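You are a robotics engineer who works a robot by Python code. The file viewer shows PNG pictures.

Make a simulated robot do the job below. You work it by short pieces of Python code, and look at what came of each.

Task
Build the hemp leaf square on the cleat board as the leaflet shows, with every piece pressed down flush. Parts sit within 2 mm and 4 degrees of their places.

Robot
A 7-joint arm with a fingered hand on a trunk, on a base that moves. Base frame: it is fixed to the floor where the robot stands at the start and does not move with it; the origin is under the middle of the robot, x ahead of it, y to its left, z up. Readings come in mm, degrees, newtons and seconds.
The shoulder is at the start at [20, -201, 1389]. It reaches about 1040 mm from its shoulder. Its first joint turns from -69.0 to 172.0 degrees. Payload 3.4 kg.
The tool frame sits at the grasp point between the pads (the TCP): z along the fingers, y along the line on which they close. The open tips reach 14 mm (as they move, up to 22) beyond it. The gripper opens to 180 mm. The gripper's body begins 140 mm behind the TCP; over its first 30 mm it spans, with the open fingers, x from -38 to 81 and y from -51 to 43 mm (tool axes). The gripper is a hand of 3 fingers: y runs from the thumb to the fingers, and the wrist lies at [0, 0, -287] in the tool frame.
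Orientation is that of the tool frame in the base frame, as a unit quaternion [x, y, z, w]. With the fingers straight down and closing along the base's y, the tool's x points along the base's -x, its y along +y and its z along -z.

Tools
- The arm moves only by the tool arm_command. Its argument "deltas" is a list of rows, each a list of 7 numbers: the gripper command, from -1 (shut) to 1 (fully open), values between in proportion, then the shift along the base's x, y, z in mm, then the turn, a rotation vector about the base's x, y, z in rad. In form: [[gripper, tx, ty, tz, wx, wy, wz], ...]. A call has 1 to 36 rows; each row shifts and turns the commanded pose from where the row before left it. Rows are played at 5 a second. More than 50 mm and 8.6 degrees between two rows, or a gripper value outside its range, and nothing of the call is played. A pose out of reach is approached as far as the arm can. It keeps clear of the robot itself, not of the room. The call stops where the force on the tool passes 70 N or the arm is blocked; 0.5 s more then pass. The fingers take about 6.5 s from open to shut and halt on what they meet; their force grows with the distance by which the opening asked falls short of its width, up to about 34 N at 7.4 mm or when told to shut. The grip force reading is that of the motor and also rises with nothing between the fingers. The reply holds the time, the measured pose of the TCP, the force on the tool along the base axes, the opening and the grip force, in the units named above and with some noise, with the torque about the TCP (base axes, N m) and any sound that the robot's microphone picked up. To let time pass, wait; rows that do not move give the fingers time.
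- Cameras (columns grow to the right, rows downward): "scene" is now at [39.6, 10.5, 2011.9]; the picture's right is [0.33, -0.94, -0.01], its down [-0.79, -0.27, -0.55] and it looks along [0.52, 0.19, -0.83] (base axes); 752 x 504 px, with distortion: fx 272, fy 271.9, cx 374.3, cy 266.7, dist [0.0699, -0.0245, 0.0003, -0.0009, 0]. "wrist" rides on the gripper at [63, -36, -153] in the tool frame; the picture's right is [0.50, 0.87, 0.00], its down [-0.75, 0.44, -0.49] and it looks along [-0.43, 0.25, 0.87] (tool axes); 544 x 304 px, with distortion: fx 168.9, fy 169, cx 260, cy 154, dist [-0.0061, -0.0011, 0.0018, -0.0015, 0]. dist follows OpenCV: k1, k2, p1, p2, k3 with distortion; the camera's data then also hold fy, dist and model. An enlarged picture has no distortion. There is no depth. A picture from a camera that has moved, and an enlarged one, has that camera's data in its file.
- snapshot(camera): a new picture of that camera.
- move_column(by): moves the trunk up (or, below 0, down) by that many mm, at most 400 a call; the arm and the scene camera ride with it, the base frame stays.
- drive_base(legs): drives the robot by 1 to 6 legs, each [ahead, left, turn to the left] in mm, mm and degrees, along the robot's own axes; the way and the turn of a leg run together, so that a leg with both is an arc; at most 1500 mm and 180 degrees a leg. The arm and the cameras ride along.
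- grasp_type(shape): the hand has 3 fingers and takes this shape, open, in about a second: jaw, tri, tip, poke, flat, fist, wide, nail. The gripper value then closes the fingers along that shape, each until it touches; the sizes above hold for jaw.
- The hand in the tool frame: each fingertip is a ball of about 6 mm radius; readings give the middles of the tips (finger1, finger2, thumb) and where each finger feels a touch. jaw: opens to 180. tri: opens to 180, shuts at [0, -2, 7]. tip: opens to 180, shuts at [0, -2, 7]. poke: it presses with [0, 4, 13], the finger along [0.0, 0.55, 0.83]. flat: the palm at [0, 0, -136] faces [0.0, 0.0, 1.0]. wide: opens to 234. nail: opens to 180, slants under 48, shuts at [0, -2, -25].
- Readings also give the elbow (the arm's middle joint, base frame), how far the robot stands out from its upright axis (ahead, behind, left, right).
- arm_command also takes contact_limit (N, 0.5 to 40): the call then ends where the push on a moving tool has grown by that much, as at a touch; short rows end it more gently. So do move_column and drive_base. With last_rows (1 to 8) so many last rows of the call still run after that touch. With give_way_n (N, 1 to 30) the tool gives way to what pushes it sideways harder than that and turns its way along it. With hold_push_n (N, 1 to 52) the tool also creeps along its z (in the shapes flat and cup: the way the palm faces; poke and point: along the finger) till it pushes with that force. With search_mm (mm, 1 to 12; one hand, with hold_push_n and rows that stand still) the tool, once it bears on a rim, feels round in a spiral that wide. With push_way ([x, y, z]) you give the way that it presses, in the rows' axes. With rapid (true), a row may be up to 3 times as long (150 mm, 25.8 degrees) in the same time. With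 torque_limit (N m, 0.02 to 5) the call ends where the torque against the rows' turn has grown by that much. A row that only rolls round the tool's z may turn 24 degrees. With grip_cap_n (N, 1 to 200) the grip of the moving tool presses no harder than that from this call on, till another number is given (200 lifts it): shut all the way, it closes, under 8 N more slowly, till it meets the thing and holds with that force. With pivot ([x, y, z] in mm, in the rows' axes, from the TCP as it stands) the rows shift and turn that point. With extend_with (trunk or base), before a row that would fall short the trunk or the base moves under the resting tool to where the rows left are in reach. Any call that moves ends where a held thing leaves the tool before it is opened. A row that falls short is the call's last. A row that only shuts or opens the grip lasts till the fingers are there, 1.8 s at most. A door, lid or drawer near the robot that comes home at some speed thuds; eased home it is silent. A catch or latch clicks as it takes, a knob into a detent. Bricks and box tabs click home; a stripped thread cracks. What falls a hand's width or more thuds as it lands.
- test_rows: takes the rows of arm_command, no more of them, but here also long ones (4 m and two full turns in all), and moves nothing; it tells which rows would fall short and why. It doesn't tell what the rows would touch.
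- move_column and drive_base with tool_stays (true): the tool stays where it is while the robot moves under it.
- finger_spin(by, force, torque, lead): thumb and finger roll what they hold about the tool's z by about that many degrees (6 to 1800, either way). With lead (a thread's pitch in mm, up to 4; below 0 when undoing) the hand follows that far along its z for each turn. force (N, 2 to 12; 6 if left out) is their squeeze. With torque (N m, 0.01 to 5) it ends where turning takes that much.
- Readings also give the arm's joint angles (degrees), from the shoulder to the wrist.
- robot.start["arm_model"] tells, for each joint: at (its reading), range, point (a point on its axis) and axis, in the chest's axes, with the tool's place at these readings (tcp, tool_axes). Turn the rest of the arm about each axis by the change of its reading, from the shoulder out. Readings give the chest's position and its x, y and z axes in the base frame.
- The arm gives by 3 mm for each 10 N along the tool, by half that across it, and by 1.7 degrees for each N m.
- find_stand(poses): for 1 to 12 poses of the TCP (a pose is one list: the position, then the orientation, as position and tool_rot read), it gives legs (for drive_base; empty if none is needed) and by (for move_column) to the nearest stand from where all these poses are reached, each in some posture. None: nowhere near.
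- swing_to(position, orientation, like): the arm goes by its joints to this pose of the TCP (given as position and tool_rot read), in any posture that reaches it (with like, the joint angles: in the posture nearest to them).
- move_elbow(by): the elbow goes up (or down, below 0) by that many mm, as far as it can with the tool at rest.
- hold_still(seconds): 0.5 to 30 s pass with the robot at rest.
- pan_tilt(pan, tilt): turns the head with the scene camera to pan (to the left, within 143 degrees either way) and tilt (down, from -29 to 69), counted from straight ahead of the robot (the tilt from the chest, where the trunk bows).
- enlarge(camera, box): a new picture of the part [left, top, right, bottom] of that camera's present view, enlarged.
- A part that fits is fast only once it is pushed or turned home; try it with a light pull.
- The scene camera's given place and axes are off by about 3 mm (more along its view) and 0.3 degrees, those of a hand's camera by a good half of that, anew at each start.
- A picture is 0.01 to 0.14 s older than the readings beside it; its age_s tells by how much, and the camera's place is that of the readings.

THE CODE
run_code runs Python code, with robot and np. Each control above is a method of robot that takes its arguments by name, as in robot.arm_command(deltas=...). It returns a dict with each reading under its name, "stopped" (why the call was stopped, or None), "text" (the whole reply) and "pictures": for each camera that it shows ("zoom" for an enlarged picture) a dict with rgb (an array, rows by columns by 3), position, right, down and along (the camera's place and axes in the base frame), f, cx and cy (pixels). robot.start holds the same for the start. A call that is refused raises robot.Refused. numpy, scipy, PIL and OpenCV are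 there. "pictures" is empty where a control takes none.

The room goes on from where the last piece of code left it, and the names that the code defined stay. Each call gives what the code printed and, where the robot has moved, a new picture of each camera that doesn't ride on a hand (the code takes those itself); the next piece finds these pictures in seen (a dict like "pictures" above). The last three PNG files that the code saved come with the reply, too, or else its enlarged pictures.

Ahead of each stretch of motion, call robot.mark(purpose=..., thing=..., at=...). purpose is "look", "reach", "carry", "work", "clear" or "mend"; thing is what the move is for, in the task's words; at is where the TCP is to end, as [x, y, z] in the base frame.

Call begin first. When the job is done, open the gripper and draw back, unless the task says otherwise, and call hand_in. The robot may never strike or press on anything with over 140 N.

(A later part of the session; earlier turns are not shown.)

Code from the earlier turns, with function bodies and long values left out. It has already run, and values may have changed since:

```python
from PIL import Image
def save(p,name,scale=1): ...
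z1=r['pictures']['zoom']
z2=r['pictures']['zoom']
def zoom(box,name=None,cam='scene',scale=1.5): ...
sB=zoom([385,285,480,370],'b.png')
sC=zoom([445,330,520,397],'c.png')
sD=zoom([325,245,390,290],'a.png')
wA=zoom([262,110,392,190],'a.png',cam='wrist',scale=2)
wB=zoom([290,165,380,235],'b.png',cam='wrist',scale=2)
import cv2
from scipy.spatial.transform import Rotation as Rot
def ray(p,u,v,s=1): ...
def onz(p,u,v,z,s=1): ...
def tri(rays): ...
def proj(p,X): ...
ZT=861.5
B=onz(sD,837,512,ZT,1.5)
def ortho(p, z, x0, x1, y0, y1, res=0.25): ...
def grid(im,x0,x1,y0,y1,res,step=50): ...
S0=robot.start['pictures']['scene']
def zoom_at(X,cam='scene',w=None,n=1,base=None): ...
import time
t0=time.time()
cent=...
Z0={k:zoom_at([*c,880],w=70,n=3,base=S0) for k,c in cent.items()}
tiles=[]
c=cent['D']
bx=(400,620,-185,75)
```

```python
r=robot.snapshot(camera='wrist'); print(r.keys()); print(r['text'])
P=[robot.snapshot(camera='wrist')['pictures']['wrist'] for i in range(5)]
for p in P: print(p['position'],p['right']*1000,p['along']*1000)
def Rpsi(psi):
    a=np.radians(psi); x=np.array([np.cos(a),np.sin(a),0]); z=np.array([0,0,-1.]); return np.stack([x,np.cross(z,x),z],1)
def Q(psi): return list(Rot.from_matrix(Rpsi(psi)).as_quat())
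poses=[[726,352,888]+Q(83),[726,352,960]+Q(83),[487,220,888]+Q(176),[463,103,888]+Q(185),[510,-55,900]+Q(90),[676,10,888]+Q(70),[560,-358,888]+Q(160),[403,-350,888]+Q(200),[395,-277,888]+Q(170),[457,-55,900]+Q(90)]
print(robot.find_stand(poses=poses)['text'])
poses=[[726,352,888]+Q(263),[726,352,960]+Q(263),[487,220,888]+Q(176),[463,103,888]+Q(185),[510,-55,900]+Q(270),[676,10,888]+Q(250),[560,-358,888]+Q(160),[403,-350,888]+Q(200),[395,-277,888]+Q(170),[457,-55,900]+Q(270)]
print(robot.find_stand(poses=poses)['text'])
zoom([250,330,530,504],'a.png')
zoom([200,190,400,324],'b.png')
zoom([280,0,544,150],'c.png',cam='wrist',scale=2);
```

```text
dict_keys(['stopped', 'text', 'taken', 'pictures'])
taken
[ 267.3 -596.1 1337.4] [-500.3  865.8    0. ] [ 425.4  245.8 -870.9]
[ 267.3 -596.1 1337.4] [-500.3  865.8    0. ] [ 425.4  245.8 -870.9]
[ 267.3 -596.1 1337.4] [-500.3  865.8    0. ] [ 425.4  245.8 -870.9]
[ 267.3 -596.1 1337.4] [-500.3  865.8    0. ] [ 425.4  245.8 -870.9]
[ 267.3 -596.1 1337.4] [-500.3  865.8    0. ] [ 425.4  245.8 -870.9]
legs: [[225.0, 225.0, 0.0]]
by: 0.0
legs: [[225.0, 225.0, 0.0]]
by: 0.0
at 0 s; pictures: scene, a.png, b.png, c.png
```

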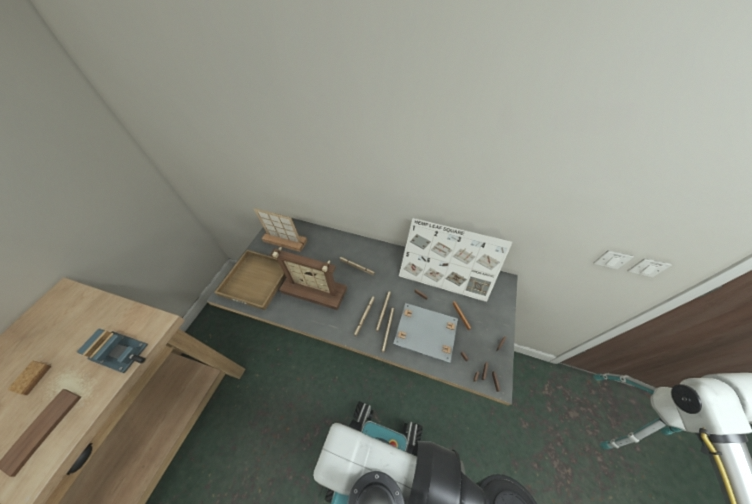

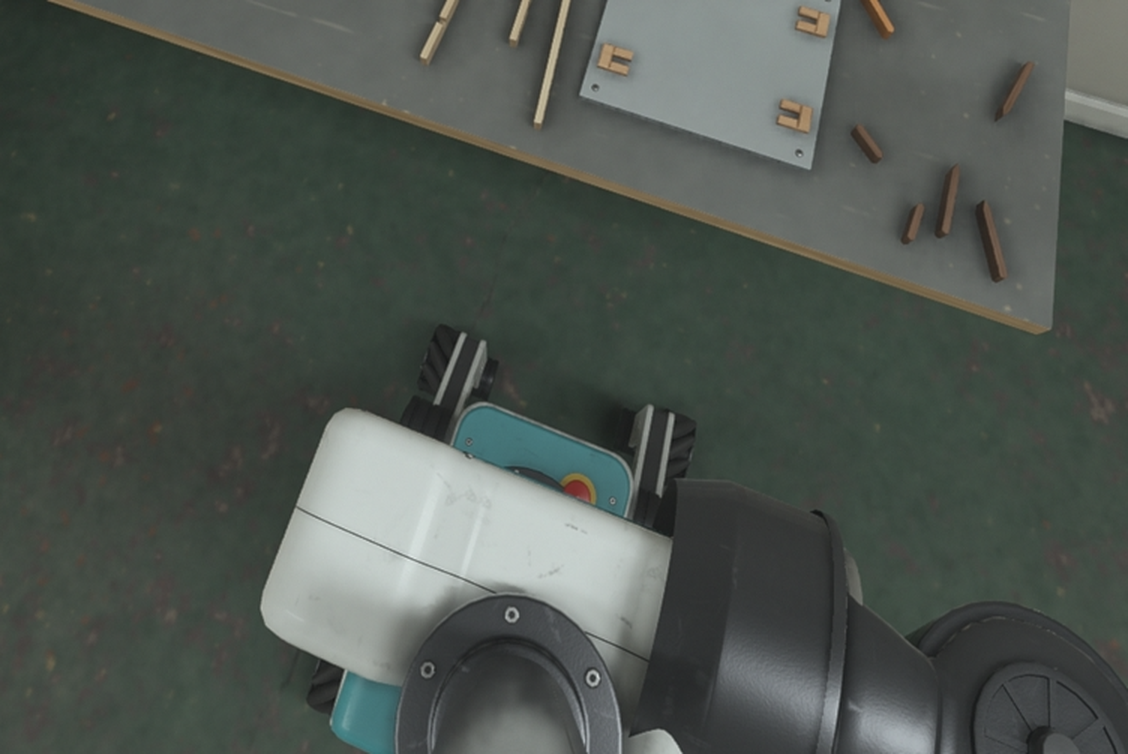

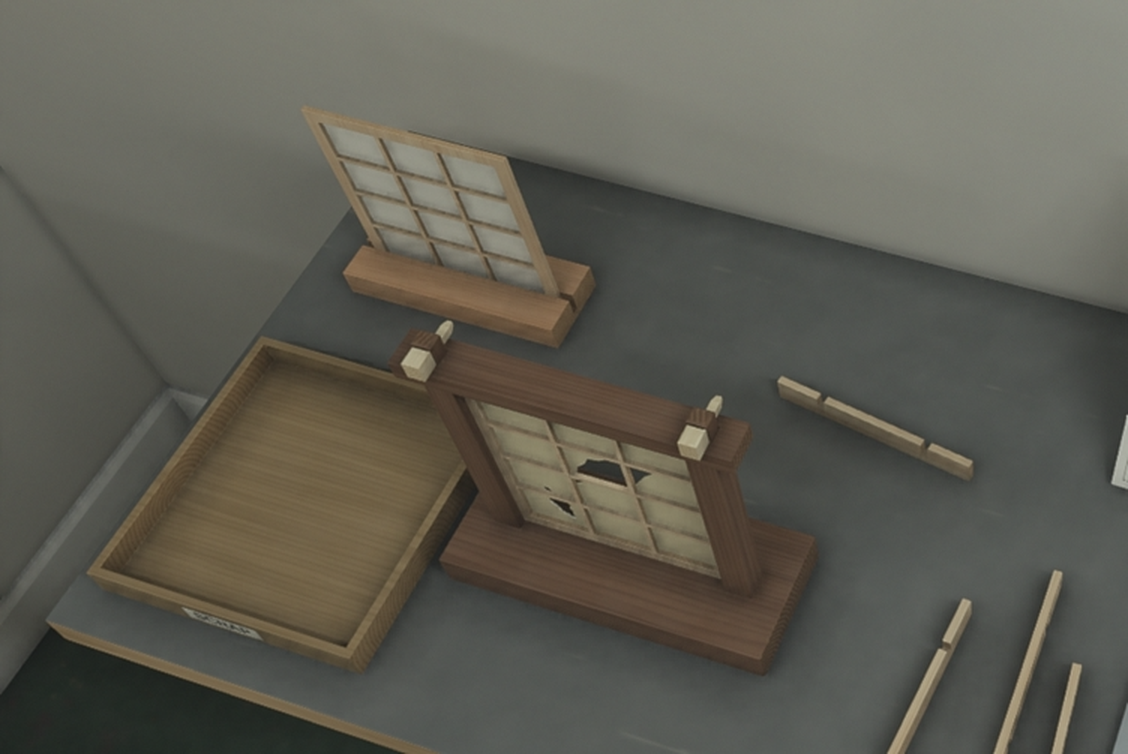

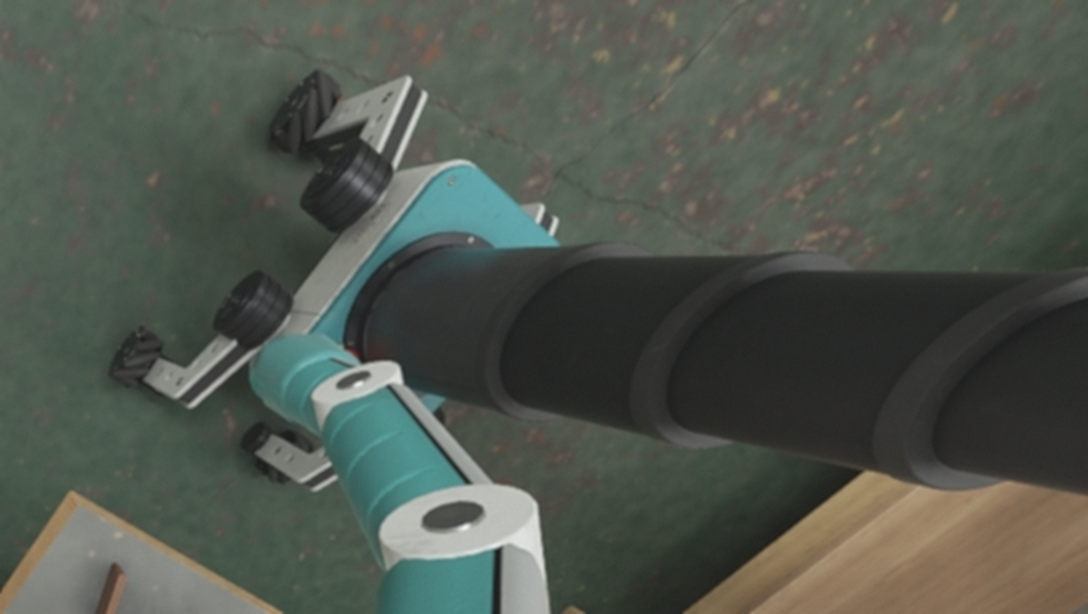

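```python
zz=zoom([200,190,400,324])
b=onz(zz,753,594,ZT+25,1.5); print('post foot',b)
for z in (1040,1060,1080,1100): print(z,onz(zz,737,462,z,1.5),onz(zz,750,425,z,1.5),onz(zz,716,398,z+15,1.5))
print('leaflet foot',onz(z1,107,523,ZT,1.5),onz(z1,798,723,ZT,1.5))
for z in (1020,1060,1100): print(z,onz(z1,214,64,z,1.5),onz(z1,996,256,z,1.5))
for z in (700,800,900): print('side table',onz(S0,183,320,z),onz(S0,45,503,z))
print('leg',onz(S0,243,372,0))
AM=robot.start['arm_model']
def fk(q):
    R=np.eye(3);t=np.zeros(3);pts=[]
    for i in range(7):
        p=np.array(AM['point'][i]);a=np.array(AM['axis'][i]);a=a/np.linalg.norm(a)
        pts.append(R@p+t)
        Ri=Rot.from_rotvec(a*np.radians(q[i]-AM['at'][i])).as_matrix()
        t=R@(p-Ri@p)+t; R=R@Ri
    return R@np.array(AM['tcp'])+t, R@np.array(AM['tool_axes']).T, pts
from scipy.optimize import least_squares
rng=np.array(AM['range'])
def ik(pos,R,chest,q0):
    def f(q):
        p,Rq,_=fk(q)
        return np.r_[p+chest-pos,300*Rot.from_matrix(Rq@R.T).as_rotvec(),0.02*(q-q0)]
    s=least_squares(f,np.clip(q0,rng[:,0]+.1,rng[:,1]-.1),bounds=(rng[:,0],rng[:,1]))
    return s.x,np.linalg.norm(s.fun[:6])
for chest in ([150,220,1388],[130,200,1300]):
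    chest=np.array(chest,float); q=np.array(AM['at']); print(chest)
    for nm,pos,psi in [('A1',[487,220,888],176),('A1p',[560,-55,900],91),('A2',[726,352,888],83),('A2p',[457,-55,900],91),('B',[463,103,888],185),('Bp',[510,-108,900],181),('D',[632,-184,888],220),('Dp',[510,-55,900],226),('L1',[676,10,888],250),('p',[510,-55,900],290),('L2',[560,-358,888],160),('L4',[403,-350,888],200),('p',[510,-55,900],20)]:
        q,e=ik(np.array(pos,float),Rpsi(psi),chest,q); print(nm,q.round(0),round(e,1),(fk(q)[2][3]+chest).round(0))
```

```text
post foot [531.56 381.28 886.5 ]
1040 [ 562.22  386.93 1040.  ] [ 595.98  391.27 1040.  ] [ 601.54  419.76 1055.  ]
1060 [ 551.46  379.19 1060.  ] [ 584.53  383.43 1060.  ] [ 589.8   411.21 1075.  ]
1080 [ 540.71  371.44 1080.  ] [ 573.08  375.6  1080.  ] [ 578.05  402.66 1095.  ]
1100 [ 529.95  363.69 1100.  ] [ 561.63  367.76 1100.  ] [ 566.31  394.1  1115.  ]
leaflet foot [745.4  136.24 861.5 ] [ 745.77 -285.2   861.5 ]
1020 [ 991.46  151.09 1020.  ] [ 992.04 -317.46 1020.  ]
1060 [ 953.07  145.42 1060.  ] [ 953.63 -304.23 1060.  ]
1100 [ 914.69  139.75 1100.  ] [ 915.22 -291.01 1100.  ]
side table [ 241.75 1105.3   700.  ] [-490.44 1085.89  700.  ]
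side table [ 226.34 1021.84  800.  ] [-450.03 1003.92  800.  ]
side table [210.93 938.39 900.  ] [-409.63  921.95  900.  ]
leg [ 166.29 1035.11    0.  ]
[ 150.  220. 1388.]
A1 [ 46.  30. -86. 128.  48. -98.   8.] 0.0 [ 420. -140. 1149.]
A1p [ 39.  64. -67. 126.  59. -83.  58.] 0.0 [ 300. -307. 1250.]
A2 [ 58.  -1. -77.  70.  56. -90.  74.] 0.0 [ 500.   63. 1195.]
A2p [ 43.  76. -85. 141.  51. -74.  69.] 0.0 [ 255. -339. 1304.]
B [  57.   51. -101.  139.   48.  -83.   -2.] 0.0 [ 391. -251. 1242.]
Bp [ 61.  78. -98. 132.  60. -68. -31.] 0.0 [ 267. -341. 1334.]
D [ 67.  69. -95. 106.  74. -67. -89.] 0.0 [ 324. -320. 1324.]
Dp [ 62.  72. -99. 134.  58. -71. -68.] 0.0 [ 300. -328. 1317.]
L1 [ 69.  48. -96. 106.  70. -73. -99.] 0.0 [ 429. -239. 1289.]
p [  66.   71. -104.  134.   58.  -70. -131.] 0.0 [ 305. -328. 1324.]
L2 [ 67.  83. -99.  97.  83. -60. -54.] 0.0 [ 240. -350. 1358.]
L4 [  61.  102. -104.  118.   73.  -50.  -89.] 0.0 [ 120. -355. 1410.]
p [ 51.  71. -87. 134.  57. -75. 136.] 0.0 [ 289. -327. 1298.]
[ 130.  200. 1300.]
A1 [  58.   27.  -83.  132.   63. -102.   14.] 0.0 [ 453. -142. 1117.]
A1p [ 53.  64. -68. 130.  71. -90.  62.] 0.0 [ 311. -326. 1197.]
A2 [ 69.  -2. -79.  69.  66. -93.  76.] 0.0 [ 509.   55. 1170.]
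A2p [   7.   50.  -21.  144.   57. -115.   56.] 9.7 [ 208. -281. 1053.]
B [  32.   39.  -58.  143.   54. -115.  -12.] 0.0 [ 330. -213. 1042.]
Bp [ 26.  72. -42. 136.  68. -92. -35.] 0.0 [ 234. -351. 1188.]
D [ 40.  63. -47. 109.  70. -93. -92.] 0.0 [ 292. -324. 1166.]
Dp [ 33.  65. -50. 138.  66. -96. -72.] 0.0 [ 268. -331. 1160.]
L1 [  52.   42.  -59.  107.   64. -100. -104.] 0.0 [ 399. -228. 1126.]
p [  43.   68.  -61.  138.   68.  -91. -134.] 0.0 [ 276. -339. 1191.]
L2 [ 42.  85. -58. 103.  83. -75. -52.] 0.0 [ 204. -373. 1268.]
L4 [ 38. 108. -73. 126.  83. -55. -88.] 0.0 [  99. -366. 1383.]
p [ 44.  68. -62. 138.  68. -91. 136.] 0.0 [ 277. -340. 1193.]
at 0 s; pictures: 062_zoom.png
```

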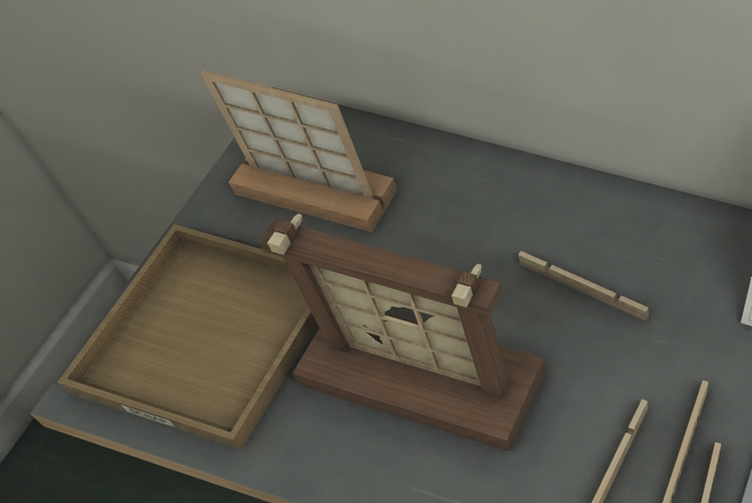

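```python
robot.mark(purpose='reach',thing='first notched bar',at=[419,-300,1184])
r=robot.drive_base(legs=[[90,260,0]]); print(r['text'])
last=r
W1=robot.snapshot(camera='wrist')['pictures']['wrist']; save(W1,'w.png',2)
```

```text
t: 2.1
position: [417.8, -307.2, 1180.8]
tool_rot: [0.0, 1.0, 0.002, -0.002]
force: [0.3, 0.0, -0.1]
wrist_torque: [0.01, -0.04, -0.03]
width: 180.1
grasp_force: 0.1
shape: jaw
fingertips: [[83.2, 48.8, 7.1], [-82.4, 47.9, 6.9], [0.2, -96.4, 7.0]]
joint angles: [76.5, 103.2, -64.9, 121.6, 98.8, -98.5, -70.3]
elbow: [56.3, -323.3, 1415.8]
trunk travel left (down, up): [-494.0, 48.0]
robot x, y, heading: [88.9, 257.4, 0.2]
stands out: [422.0, 274.0, 264.0, 669.0]
chest position: [90.8, 249.3, 1388.1]
chest axes: [[1.0, -0.0001, -0.0023], [0.0001, 1.0, 0.0068], [0.0023, -0.0068, 1.0]]
head pan, tilt: [19.3, 56.5]
at 2 s; pictures: scene, w.png
```

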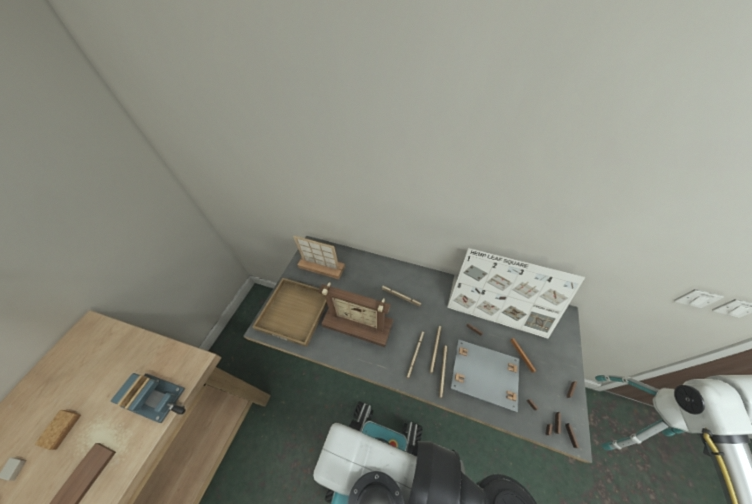

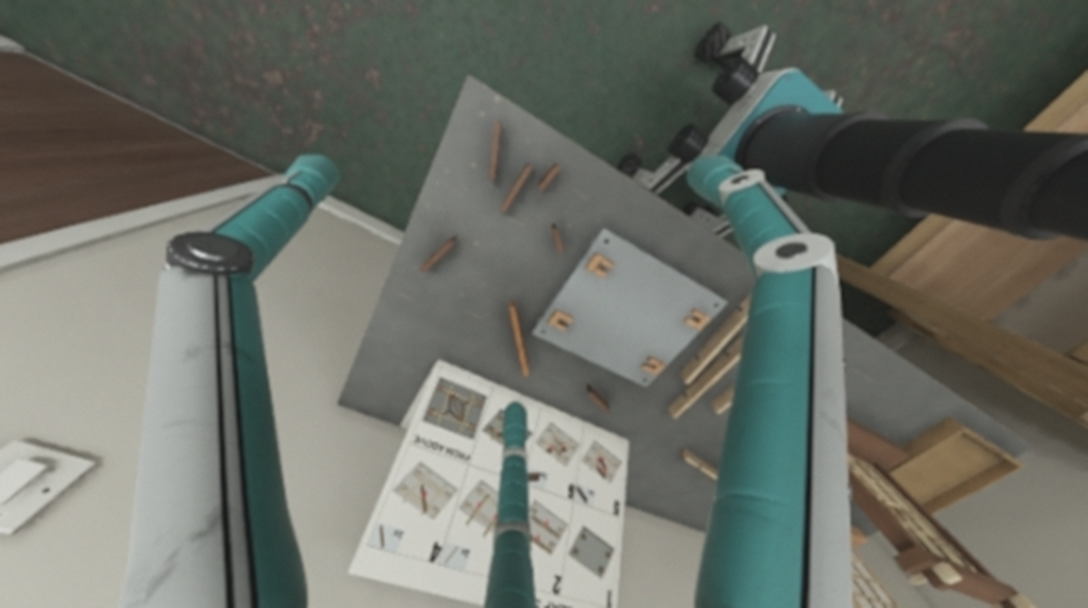

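```python
S1=seen['scene']
print({k:v for k,v in S1.items() if k in('position','right','down','along')})
print({k:v for k,v in W1.items() if k in('position','right','down','along')})
Z1={k:zoom_at([*c,880],w=90,n=2,base=S1) for k,c in cent.items()}
Z1['board']=zoom_at([510,-55,875],w=120,n=3,base=S1)
V1={k:zoom_at([*c,880],cam='wrist',n=2,base=W1,w=80) for k,c in cent.items() if k[0] in 'LSDB'}
for k,c in {'NR':(445,-150),'FR':(575,-150),'NL':(445,40),'FL':(575,40)}.items(): V1[k]=zoom_at([*c,880],cam='wrist',n=2,base=W1,w=80)
V1['pose']=last
def mosaic(ps,name,nc=2,scale=1.3,gain=1):
    ims=[p['rgb'] if isinstance(p,dict) else p for p in ps]
    h=max(i.shape[0] for i in ims); w=max(i.shape[1] for i in ims)
    nr=(len(ims)+nc-1)//nc; M=np.zeros((nr*h,nc*w,3),np.uint8)
    for i,im in enumerate(ims): M[i//nc*h:i//nc*h+im.shape[0],i%nc*w:i%nc*w+im.shape[1]]=np.clip(im*float(gain),0,255)
    save({'rgb':M},name,scale)
mosaic([V1[k] for k in ('NR','FR','NL','FL','B1','D')],'a.png')
tiles=[]
for k in ['L1','L2','L3','L4','S1','S2']:
    c=cent[k]; bx=(c[0]-45,c[0]+45,c[1]-45,c[1]+45)
    im=ortho(V1[k],885.5,*bx,0.2); im=np.clip(im.astype(float)*1.5,0,255).astype(np.uint8)
    tiles.append(grid(im,*bx,0.2,10))
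mosaic(tiles,'b.png',3,1)
```

```text
{'position': array([ 128.6,  266.9, 2011.9]), 'right': array([ 0.33, -0.94, -0.01]), 'down': array([-0.79, -0.27, -0.55]), 'along': array([ 0.52,  0.19, -0.83])}
{'position': array([ 356.4, -345.4, 1334.7]), 'right': array([-0.5 ,  0.87,  0.01]), 'down': array([0.76, 0.43, 0.49]), 'along': array([ 0.42,  0.25, -0.87])}
at 2 s; pictures: a.png, b.png
```

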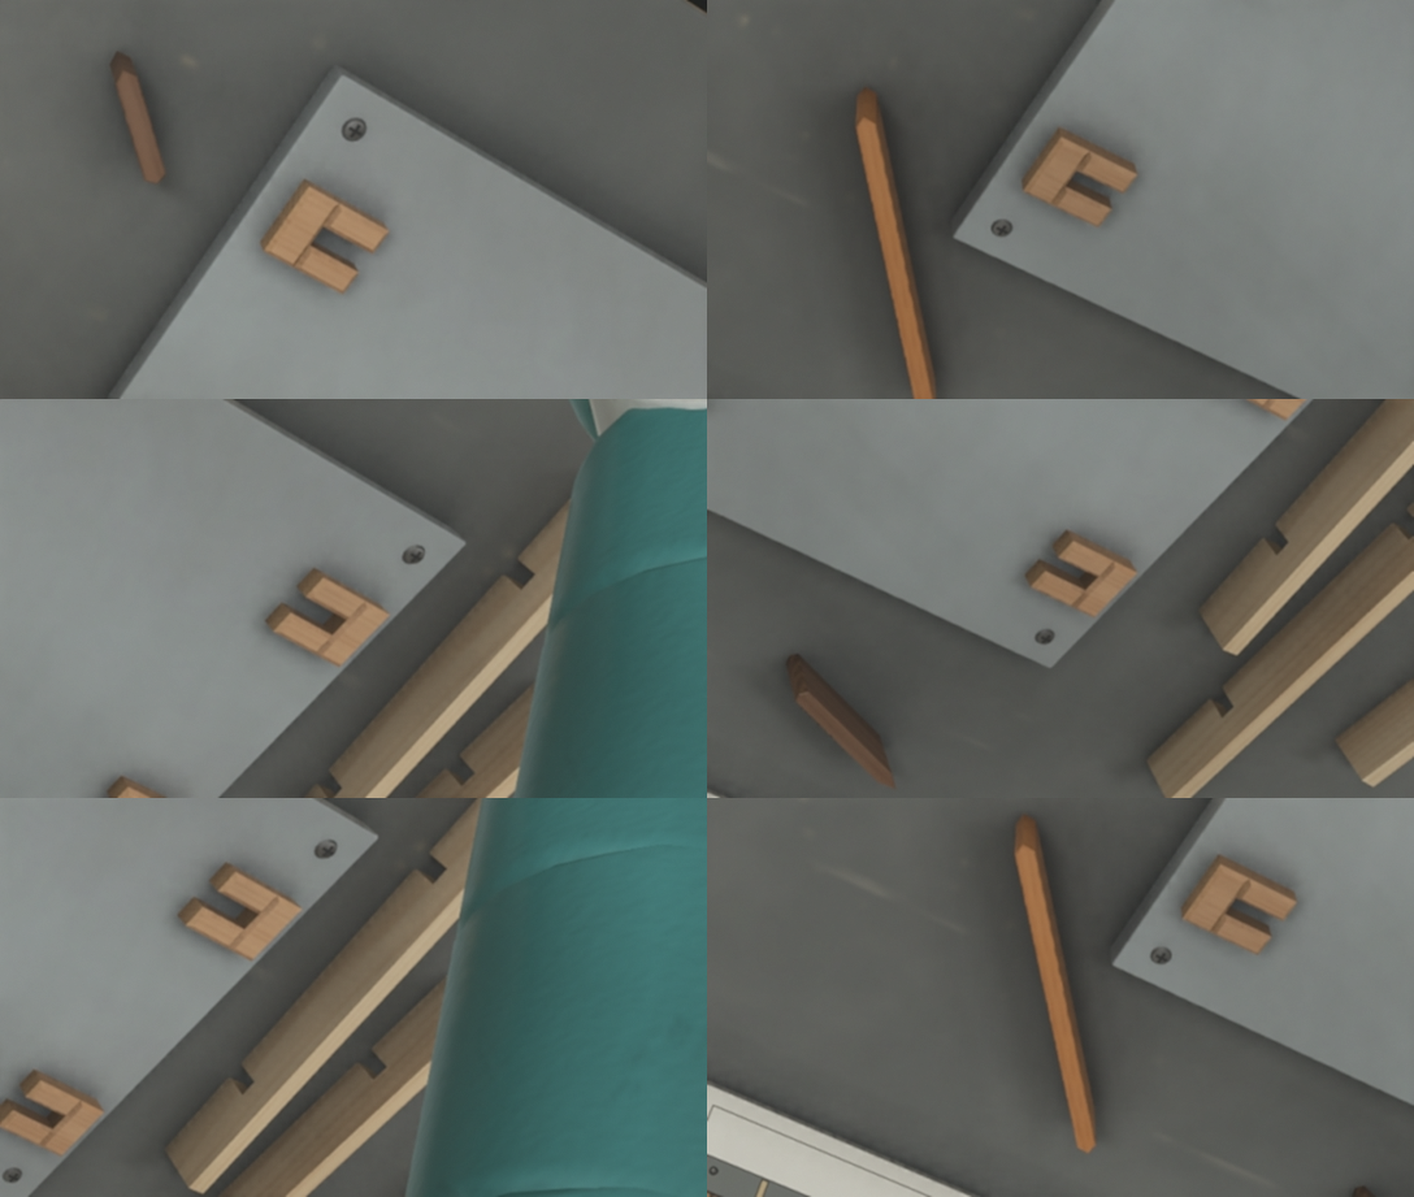

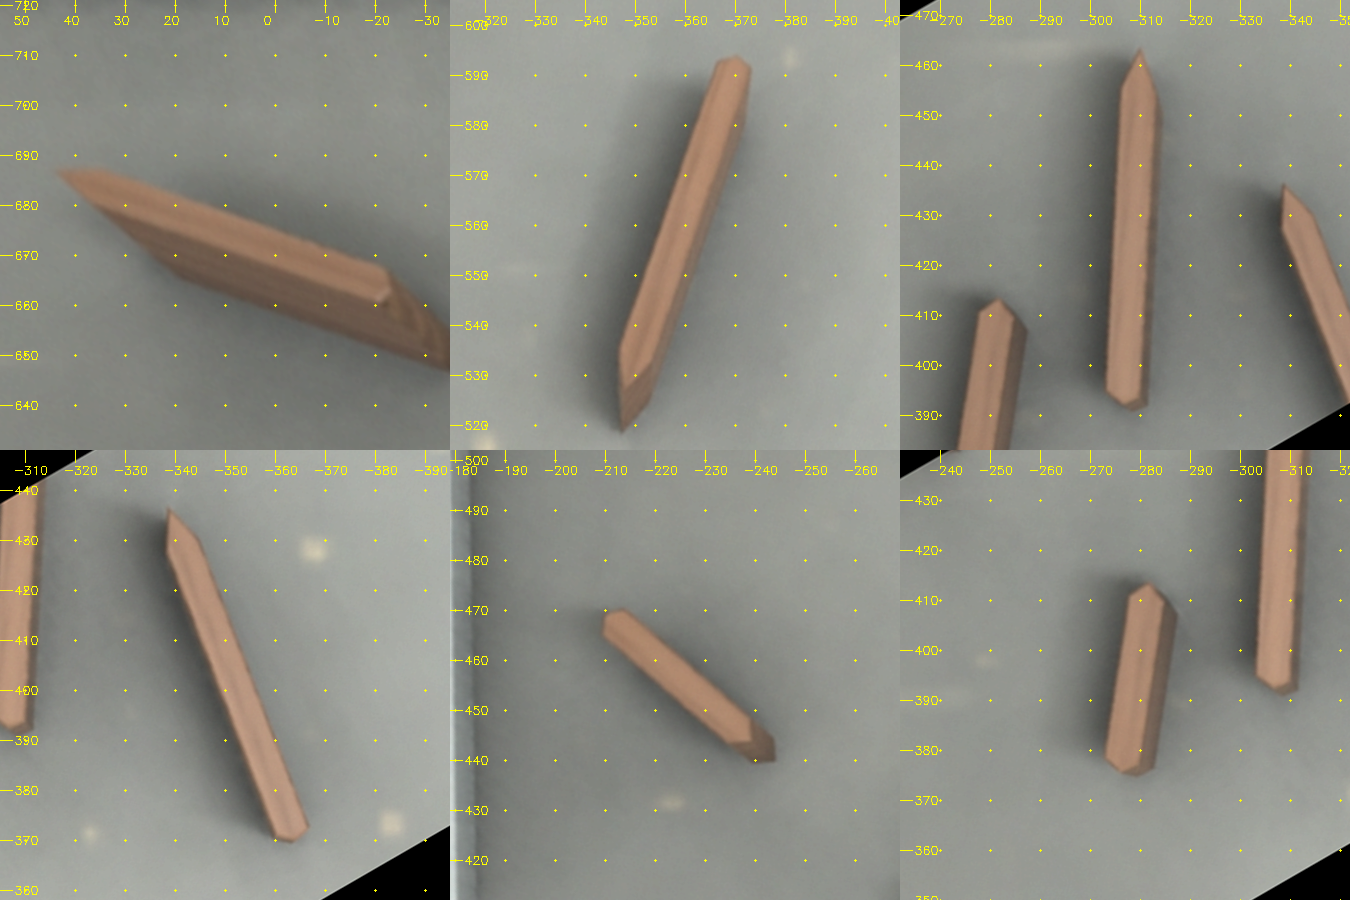

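```python
from scipy.spatial.transform import Slerp
from scipy.interpolate import CubicSpline, PchipInterpolator
LOG=[]
gcur=1.0
def G(w): return float(np.clip(w/90-1,-1,1))
def pose(r=None):
    r=r or last
    return np.array(r['position'],float),Rot.from_quat(r['tool_rot']).as_matrix()
def psi_of(R): return np.degrees(np.arctan2(R[1,0],R[0,0]))%360
def brief(r):
    p,R=pose(r)
    print('t',r['t'],'pos',p,'psi %.2f'%psi_of(R),'tilt',np.degrees(R[:2,2]),'F',r['force'],'T',r['wrist_torque'],'w',r['width'],'gf',r['grasp_force'],'stop',r['stopped'])
def cmd(rows,quiet=False,**kw):
    global last,gcur
    r=robot.arm_command(deltas=[[float(x) for x in row] for row in rows],**kw)
    last=r; gcur=rows[-1][0]; LOG.append({k:v for k,v in r.items() if k!='pictures'})
    if not quiet: brief(r)
    return r
def bez(P,s):
    P=np.array(P,float)
    while len(P)>1: P=P[:-1]*(1-s)+P[1:]*s
    return P[0]
def sm(s): s=np.clip(s,0,1); return s*s*(3-2*s)
def plan(pos,R1,g=None,via=(),n=None,rw=(0,1),gw=(0,1),vmax=40,wmax=7.5,turn=None):
    p0,R0=pose()
    if np.isscalar(R1): R1=Rpsi(R1)
    P=[p0,*via,pos]
    dpsi=(psi_of(R1)-psi_of(R0)+180)%360-180
    if turn is not None: dpsi+=360*round((turn-dpsi)/360)
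    Rz=lambda a:Rot.from_rotvec([0,0,np.radians(a)])
    rest=(Rot.from_matrix(R1)*(Rz(dpsi)*Rot.from_matrix(R0)).inv()).as_rotvec()
    g=gcur if g is None else g
    N=n or 2
    while True:
        ts=np.linspace(0,1,N+1)
        ps=np.array([bez(P,sm(t)) for t in ts])
        a=sm((ts-rw[0])/(rw[1]-rw[0]))
        Rs=[Rot.from_rotvec(rest*x)*Rz(dpsi*x) for x in a]
        dw=np.array([(Rs[i+1]*Rs[i].inv()).as_rotvec() for i in range(N)]); dp=np.diff(ps,axis=0)
        if (np.linalg.norm(dp,axis=1).max()<=vmax and np.degrees(np.linalg.norm(dw,axis=1).max())<=wmax) or N>=36: break
        N+=1
    gs=gcur+(g-gcur)*np.clip((ts[1:]-gw[0])/(gw[1]-gw[0]),0,1)
    return [[gs[i],*dp[i],*dw[i]] for i in range(N)]
def test(rows):
    print(robot.test_rows(deltas=[[float(x) for x in r] for r in rows])['text'])
robot.mark(purpose='reach',thing='first notched bar',at=[487,220,888])
rows=plan([450,-70,1060],180,g=G(110),n=12); test(rows)
r=cmd(rows); print(r['text'])
W2=robot.snapshot(camera='wrist')['pictures']['wrist']; save(W2,'w.png',2)
```

```text
every row is in reach
fingertips at the last pose, as now bent (base frame): [[367.0, -17.0, 1056.0], [533.0, -17.0, 1057.0], [449.0, -161.0, 1057.0]]
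t 5.8 pos [ 450.4  -64.1 1064.8] psi 180.00 tilt [-0.11  0.  ] F [-0.1, -0.4, 0.5] T [-0.01, 0.03, -0.06] w 110.3 gf 0.1 stop None
t: 5.8
position: [450.4, -64.1, 1064.8]
tool_rot: [0.0, 1.0, 0.0, -0.001]
force: [-0.1, -0.4, 0.5]
wrist_torque: [-0.01, 0.03, -0.06]
width: 110.3
grasp_force: 0.1
shape: jaw
fingertips: [[53.0, 30.9, 7.6], [-53.1, 31.3, 6.6], [-0.6, -61.1, 7.1]]
joint angles: [64.7, 82.0, -70.7, 143.5, 83.1, -89.5, -29.1]
elbow: [190.9, -319.9, 1362.7]
joints allow a turn about the tool's z of: [200.0, -140.0]
trunk travel left (down, up): [-494.0, 48.0]
robot x, y, heading: [88.9, 257.6, 0.2]
stands out: [440.0, 274.0, 264.0, 657.0]
chest position: [91.4, 248.3, 1388.1]
chest axes: [[1.0, 0.0, -0.0029], [0.0, 1.0, 0.0054], [0.0029, -0.0054, 1.0]]
head pan, tilt: [19.3, 56.5]
at 6 s; pictures: scene, w.png
```

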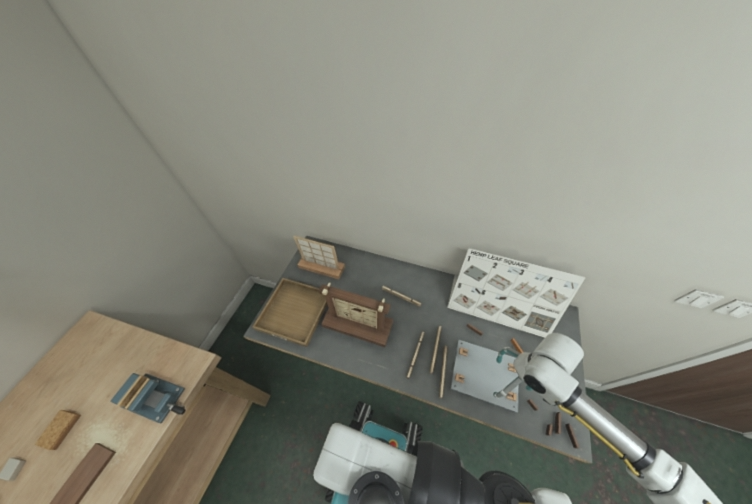

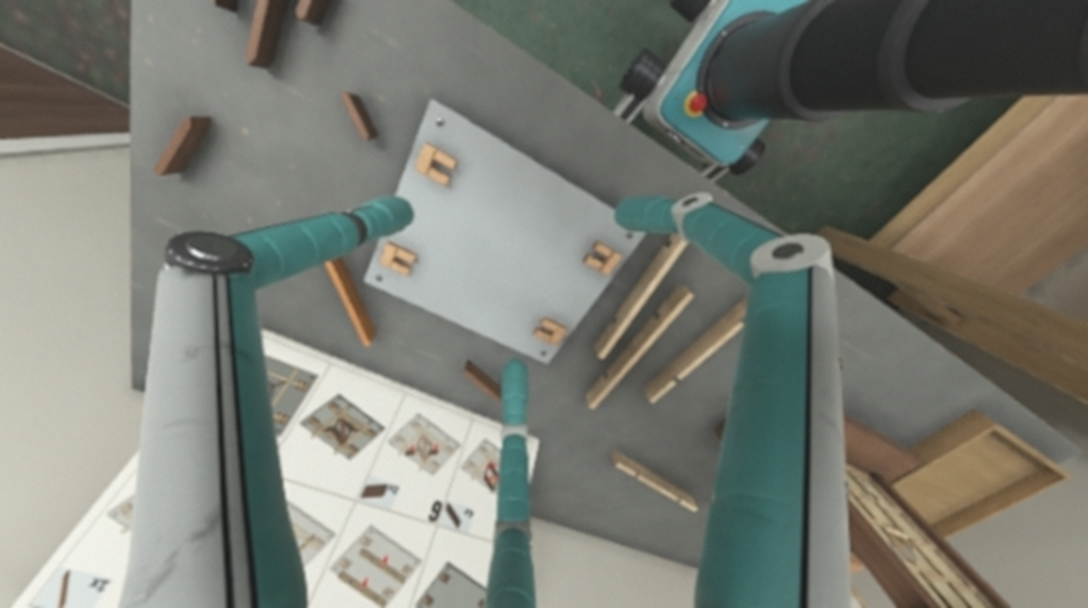

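```python
def capture(cam='wrist',region=None,mag=5.6):
    base=robot.snapshot(camera=cam)['pictures'][cam]
    H,W=base['rgb'].shape[:2]
    if region is None: region=[110,0,400,304]
    tw,th=W/mag,H/mag
    l,t,rr,b=region
    nx=max(1,int(np.ceil((rr-l-tw)/(tw*0.88)))+1); ny=max(1,int(np.ceil((b-t-th)/(th*0.85)))+1)
    K=np.array([[base['f'],0,base['cx']],[0,base['fy'],base['cy']],[0,0,1]])
    tiles=[]
    for y in np.linspace(t,b-th,ny):
        for x in np.linspace(l,rr-tw,nx):
            tiles.append(robot.enlarge(camera=cam,box=[int(max(x,0)),int(max(y,0)),int(min(x+tw,W)),int(min(y+th,H))])['pictures']['zoom'])
    f=base['f']*mag
    ex=np.array([[(0-p['cx'])/p['f'],(0-p['cy'])/p['f'],(p['rgb'].shape[1]-1-p['cx'])/p['f'],(p['rgb'].shape[0]-1-p['cy'])/p['f']] for p in tiles])
    cx=-np.floor(ex[:,0].min()*f); cy=-np.floor(ex[:,1].min()*f)
    Wc=int(ex[:,2].max()*f+cx)+1; Hc=int(ex[:,3].max()*f+cy)+1
    m1,m2=cv2.initUndistortRectifyMap(K,np.array(base['dist']),None,np.array([[f,0,cx],[0,f,cy],[0,0,1]]),(Wc,Hc),cv2.CV_32FC1)
    ref=cv2.remap(base['rgb'],m1,m2,cv2.INTER_LINEAR,borderMode=cv2.BORDER_REPLICATE).astype(np.float32)
    acc=ref*1e-4; ws=np.full((Hc,Wc,1),1e-4,np.float32)
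    for p in tiles:
        s=f/p['f']; h,w=p['rgb'].shape[:2]
        ox=cx-s*p['cx']; oy=cy-s*p['cy']; x0=max(int(ox),0); y0=max(int(oy),0); x1=min(int(ox+s*w)+1,Wc); y1=min(int(oy+s*h)+1,Hc)
        M=np.array([[s,0,ox-x0],[0,s,oy-y0]])
        im=cv2.warpAffine(p['rgb'].astype(np.float32),M,(x1-x0,y1-y0),flags=cv2.INTER_CUBIC,borderMode=cv2.BORDER_REPLICATE)
        wx=np.clip((np.minimum(np.arange(w),w-1-np.arange(w))-1)/50,0,1); wy=np.clip((np.minimum(np.arange(h),h-1-np.arange(h))-1)/40,0,1)
        wt=cv2.warpAffine(np.outer(wy,wx).astype(np.float32),M,(x1-x0,y1-y0))[...,None]
        gain=(ref[y0:y1,x0:x1]*wt).sum((0,1))/(im*wt).sum((0,1))
        acc[y0:y1,x0:x1]+=im*gain*wt; ws[y0:y1,x0:x1]+=wt
    v=dict(rgb=np.clip(acc/ws,0,255).round().astype(np.uint8),f=f,cx=cx,cy=cy,cam=cam,read={k:x for k,x in last.items() if k!='pictures'})
    for k in ('position','right','down','along'): v[k]=np.array(tiles[-1][k],float)
    v['raw']={k:v[k].copy() for k in ('position','right','down','along')}
    return v
t0=time.time()
VW={}
VW['v2']=capture(); print(time.time()-t0,VW['v2']['rgb'].shape)
VW['s2']=capture('scene',[375,275,560,420])
save(VW['v2'],'a.png',0.8)
```

```text
7.583052396774292 (1728, 1652, 3)
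at 6 s; pictures: a.png
```

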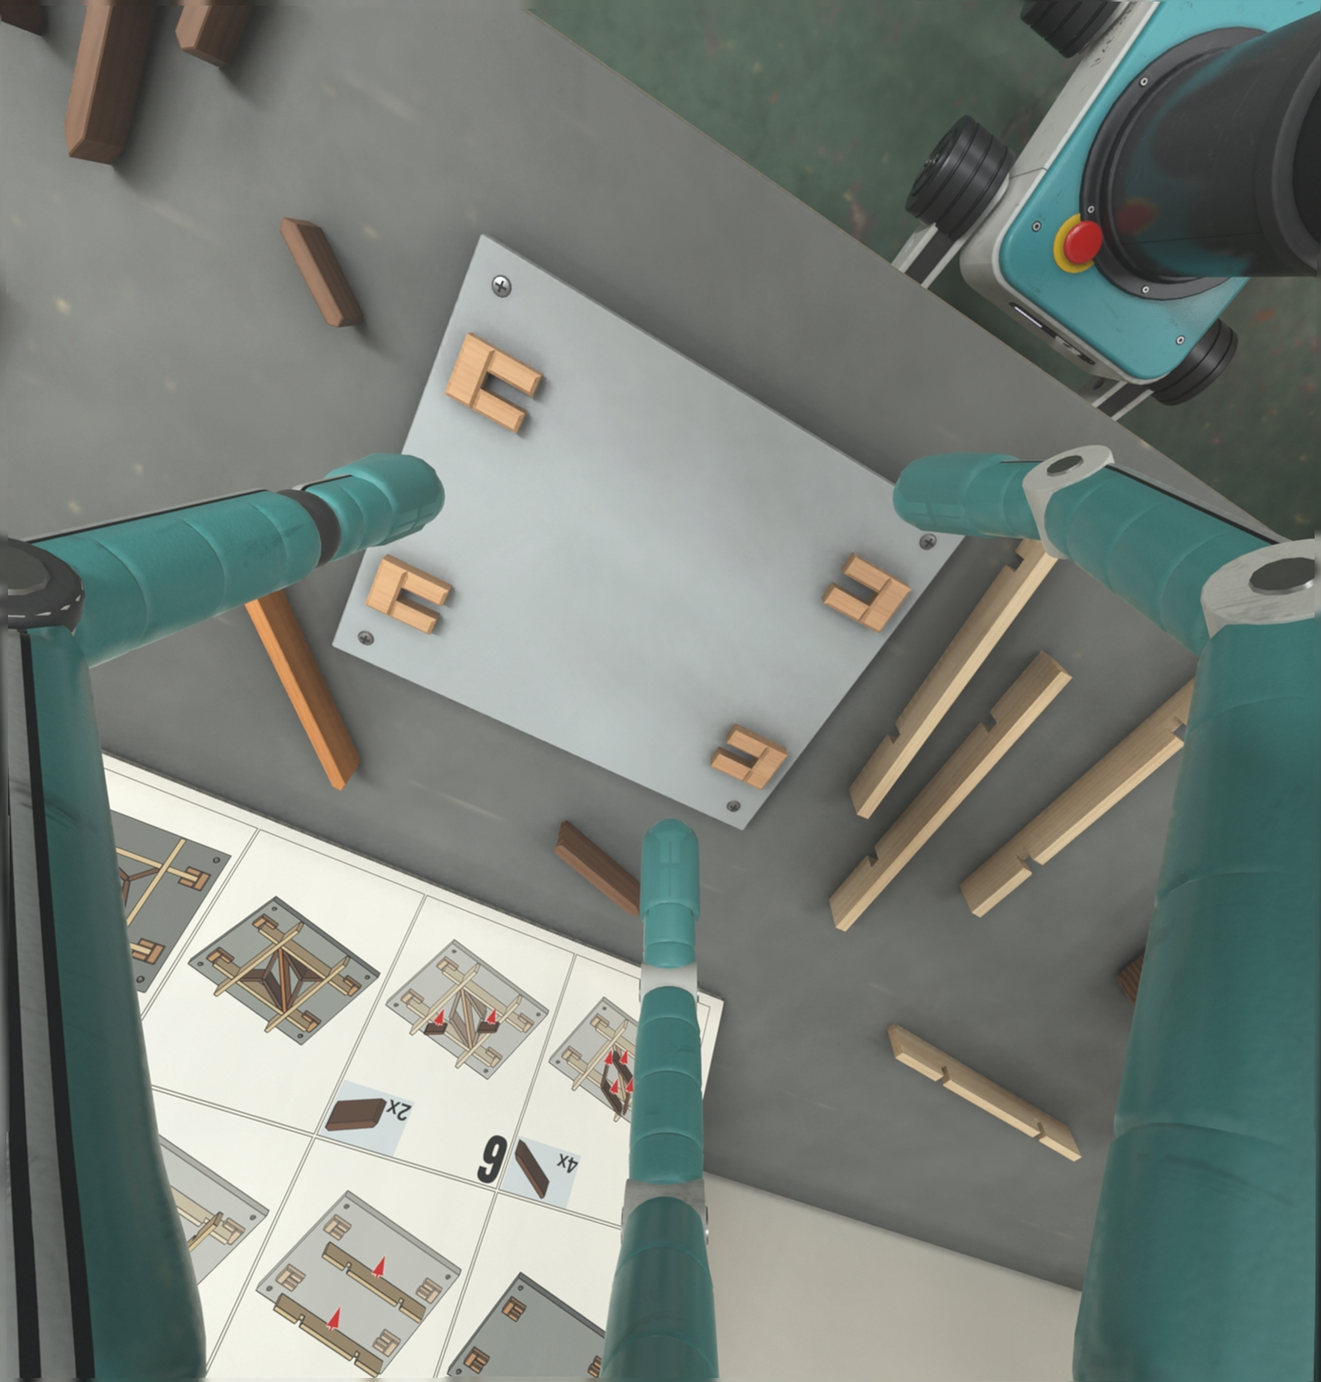

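```python
def camR(v): return np.stack([v['right'],v['down'],v['along']],1)
def prep(v):
    if 'fl' not in v:
        im=v['rgb'].astype(np.float32); v['fl']=cv2.GaussianBlur(im,(0,0),0.8)
        b=cv2.GaussianBlur(im,(0,0),1.5)
        teal=((b[...,1]-b[...,0])>0.2*b[...,1]+4)
        v['mask']=cv2.dilate(teal.astype(np.uint8),np.ones((13,13),np.uint8))
    return v
def samp(im,uv):
    sh=uv.shape[:-1]; uv=uv.reshape(sh[0],-1,2).astype(np.float32)
    return cv2.remap(im,uv[...,0],uv[...,1],cv2.INTER_LINEAR).reshape(sh+(-1,))
def hidden(o,X,solids):
    # solids: list of (normals, offsets) convex
    hid=np.zeros(len(X),bool)
    for N,d in solids:
        a=(X@N.T-d+0.15); b=((o-X)@N.T)
        with np.errstate(divide='ignore',invalid='ignore'): t=-a/b
        t0=np.where(b<0,t,0).max(1); t1=np.where(b>0,t,1).min(1)
        hid|=(np.maximum(t0,0)<t1)
    return hid
def detect(v,edges,rng_mm=2.0,step=1.5,solids=(),thr=3,trim=0.8):
    prep(v); out=[]
    o=v['position']; H,W=v['rgb'].shape[:2]
    for i,(A,B) in enumerate(edges):
        L=np.linalg.norm(B-A)
        if L<2*trim+.3: continue
        s=np.linspace(trim,L-trim,max(2,int(L/step)))/L
        X=A+s[:,None]*(B-A)
        ok=((X-o)@v['along']>30)&~hidden(o,X,solids)
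        X=X[ok]
        if not len(X): continue
        uv=proj(v,X); t=proj(v,X+(B-A)/L*.1)-uv; t/=np.linalg.norm(t,axis=1)[:,None]; n=np.stack([-t[:,1],t[:,0]],1)
        R=max(2.0,rng_mm*v['f']/np.mean((X-o)@v['along']))
        ks=np.arange(-np.ceil(R)-1,np.ceil(R)+1.01,0.5)
        ok=(uv[:,0]>R+4)&(uv[:,0]<W-R-5)&(uv[:,1]>R+4)&(uv[:,1]<H-R-5)
        uv,t,n=uv[ok],t[ok],n[ok]
        if not len(uv): continue
        g=uv[:,None]+ks[None,:,None]*n[:,None]
        pr=sum(samp(v['fl'],g+j*t[:,None]) for j in (-2,-1,0,1,2))/5
        m=samp(v['mask'],g).max((1,2))>0
        gr=np.linalg.norm(pr[:,2:]-pr[:,:-2],axis=2); kk=ks[1:-1]
        for j in range(len(uv)):
            if m[j]: continue
            x=gr[j]; pk=np.where((x[1:-1]>=x[:-2])&(x[1:-1]>x[2:])&(x[1:-1]>thr))[0]+1
            if not len(pk): continue
            k=pk[np.argmax(x[pk]*np.exp(-0.5*(kk[pk]/R)**2))]
            d=kk[k]+0.5*0.5*(x[k-1]-x[k+1])/(x[k-1]-2*x[k]+x[k+1])
            q=uv[j]+d*n[j]; out.append([i,(q[0]-v['cx'])/v['f'],(q[1]-v['cy'])/v['f'],x[k]])
    return np.array(out).reshape(-1,4)
def eres(o,Rc,edges,det):
    E=(np.asarray(edges)[det[:,0].astype(int)]-o)@Rc
    r=np.c_[det[:,1:3],np.ones(len(det))]
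    n=np.cross(E[:,1]-E[:,0],r); n/=np.linalg.norm(n,axis=1)[:,None]
    return (n*E[:,0]).sum(1)
def Rz(a): return Rot.from_rotvec([0,0,np.radians(a)]).as_matrix()
def loop(P): P=np.array(P,float); return np.stack([P,np.roll(P,-1,0)],1)
def board_edges(b):
    x,y,z,a,lx,ly=b
    return loop([[lx/2,ly/2,0],[-lx/2,ly/2,0],[-lx/2,-ly/2,0],[lx/2,-ly/2,0]])@Rz(a).T+[x,y,z]
def fit(views,model,p0,free,ranges=(3,1.5,0.8),solids=lambda p:(),fs=0.15,prior=None,**kw):
    p=np.array(p0,float); free=list(free)
    for rg in ranges:
        dets=[detect(v,model(p),rg,solids=solids(p),**kw) for v in views]
        def f(x):
            q=p.copy(); q[free]=x; E=model(q)
            res=[eres(v['position'],camR(v),E,d) for v,d in zip(views,dets) if len(d)]
            res.append((x-np.array(p0)[free])*(0.02 if prior is None else np.array(prior)))
            return np.concatenate(res)
        s=least_squares(f,p[free],loss='soft_l1' if rg>1 else 'cauchy',f_scale=fs*max(1,rg)); p[free]=s.x
    fit.dets=dets; fit.res=s.fun
    return p,(len(s.fun),round(float(np.median(abs(s.fun))),3))
b0=[510,-55,874.5,0.85,198,238]
for n,vs in [('v2',[VW['v2']]),('v1',[V1[k] for k in ('NR','FR','NL','FL')]),('s0',[Z0['board']]),('s1',[Z1['board']]),('s2',[VW['s2']])]:
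    print(n,*fit(vs,board_edges,b0,[0,1,3,4,5]))
tiles=[]
for c in [(563,40),(566,-149),(457,38),(460,-151)]:
    bx=(c[0]-25,c[0]+25,c[1]-30,c[1]+30); tiles.append(grid(ortho(VW['v2'],882.5,*bx,0.1),*bx,0.1,10))
mosaic(tiles,'a.png',2,1)
```

```text
v2 [511.35 -55.21 874.5    0.88 199.7  240.1 ] (522, 0.04)
v1 [510.4  -54.83 874.5    0.9  199.52 239.47] (722, 0.028)
s0 [509.38 -54.86 874.5    0.87 198.31 238.62] (587, 0.027)
s1 [509.38 -54.35 874.5    0.86 198.39 238.48] (585, 0.019)
s2 [509.49 -53.63 874.5    0.9  198.39 238.76] (493, 0.022)
at 6 s; pictures: a.png
```

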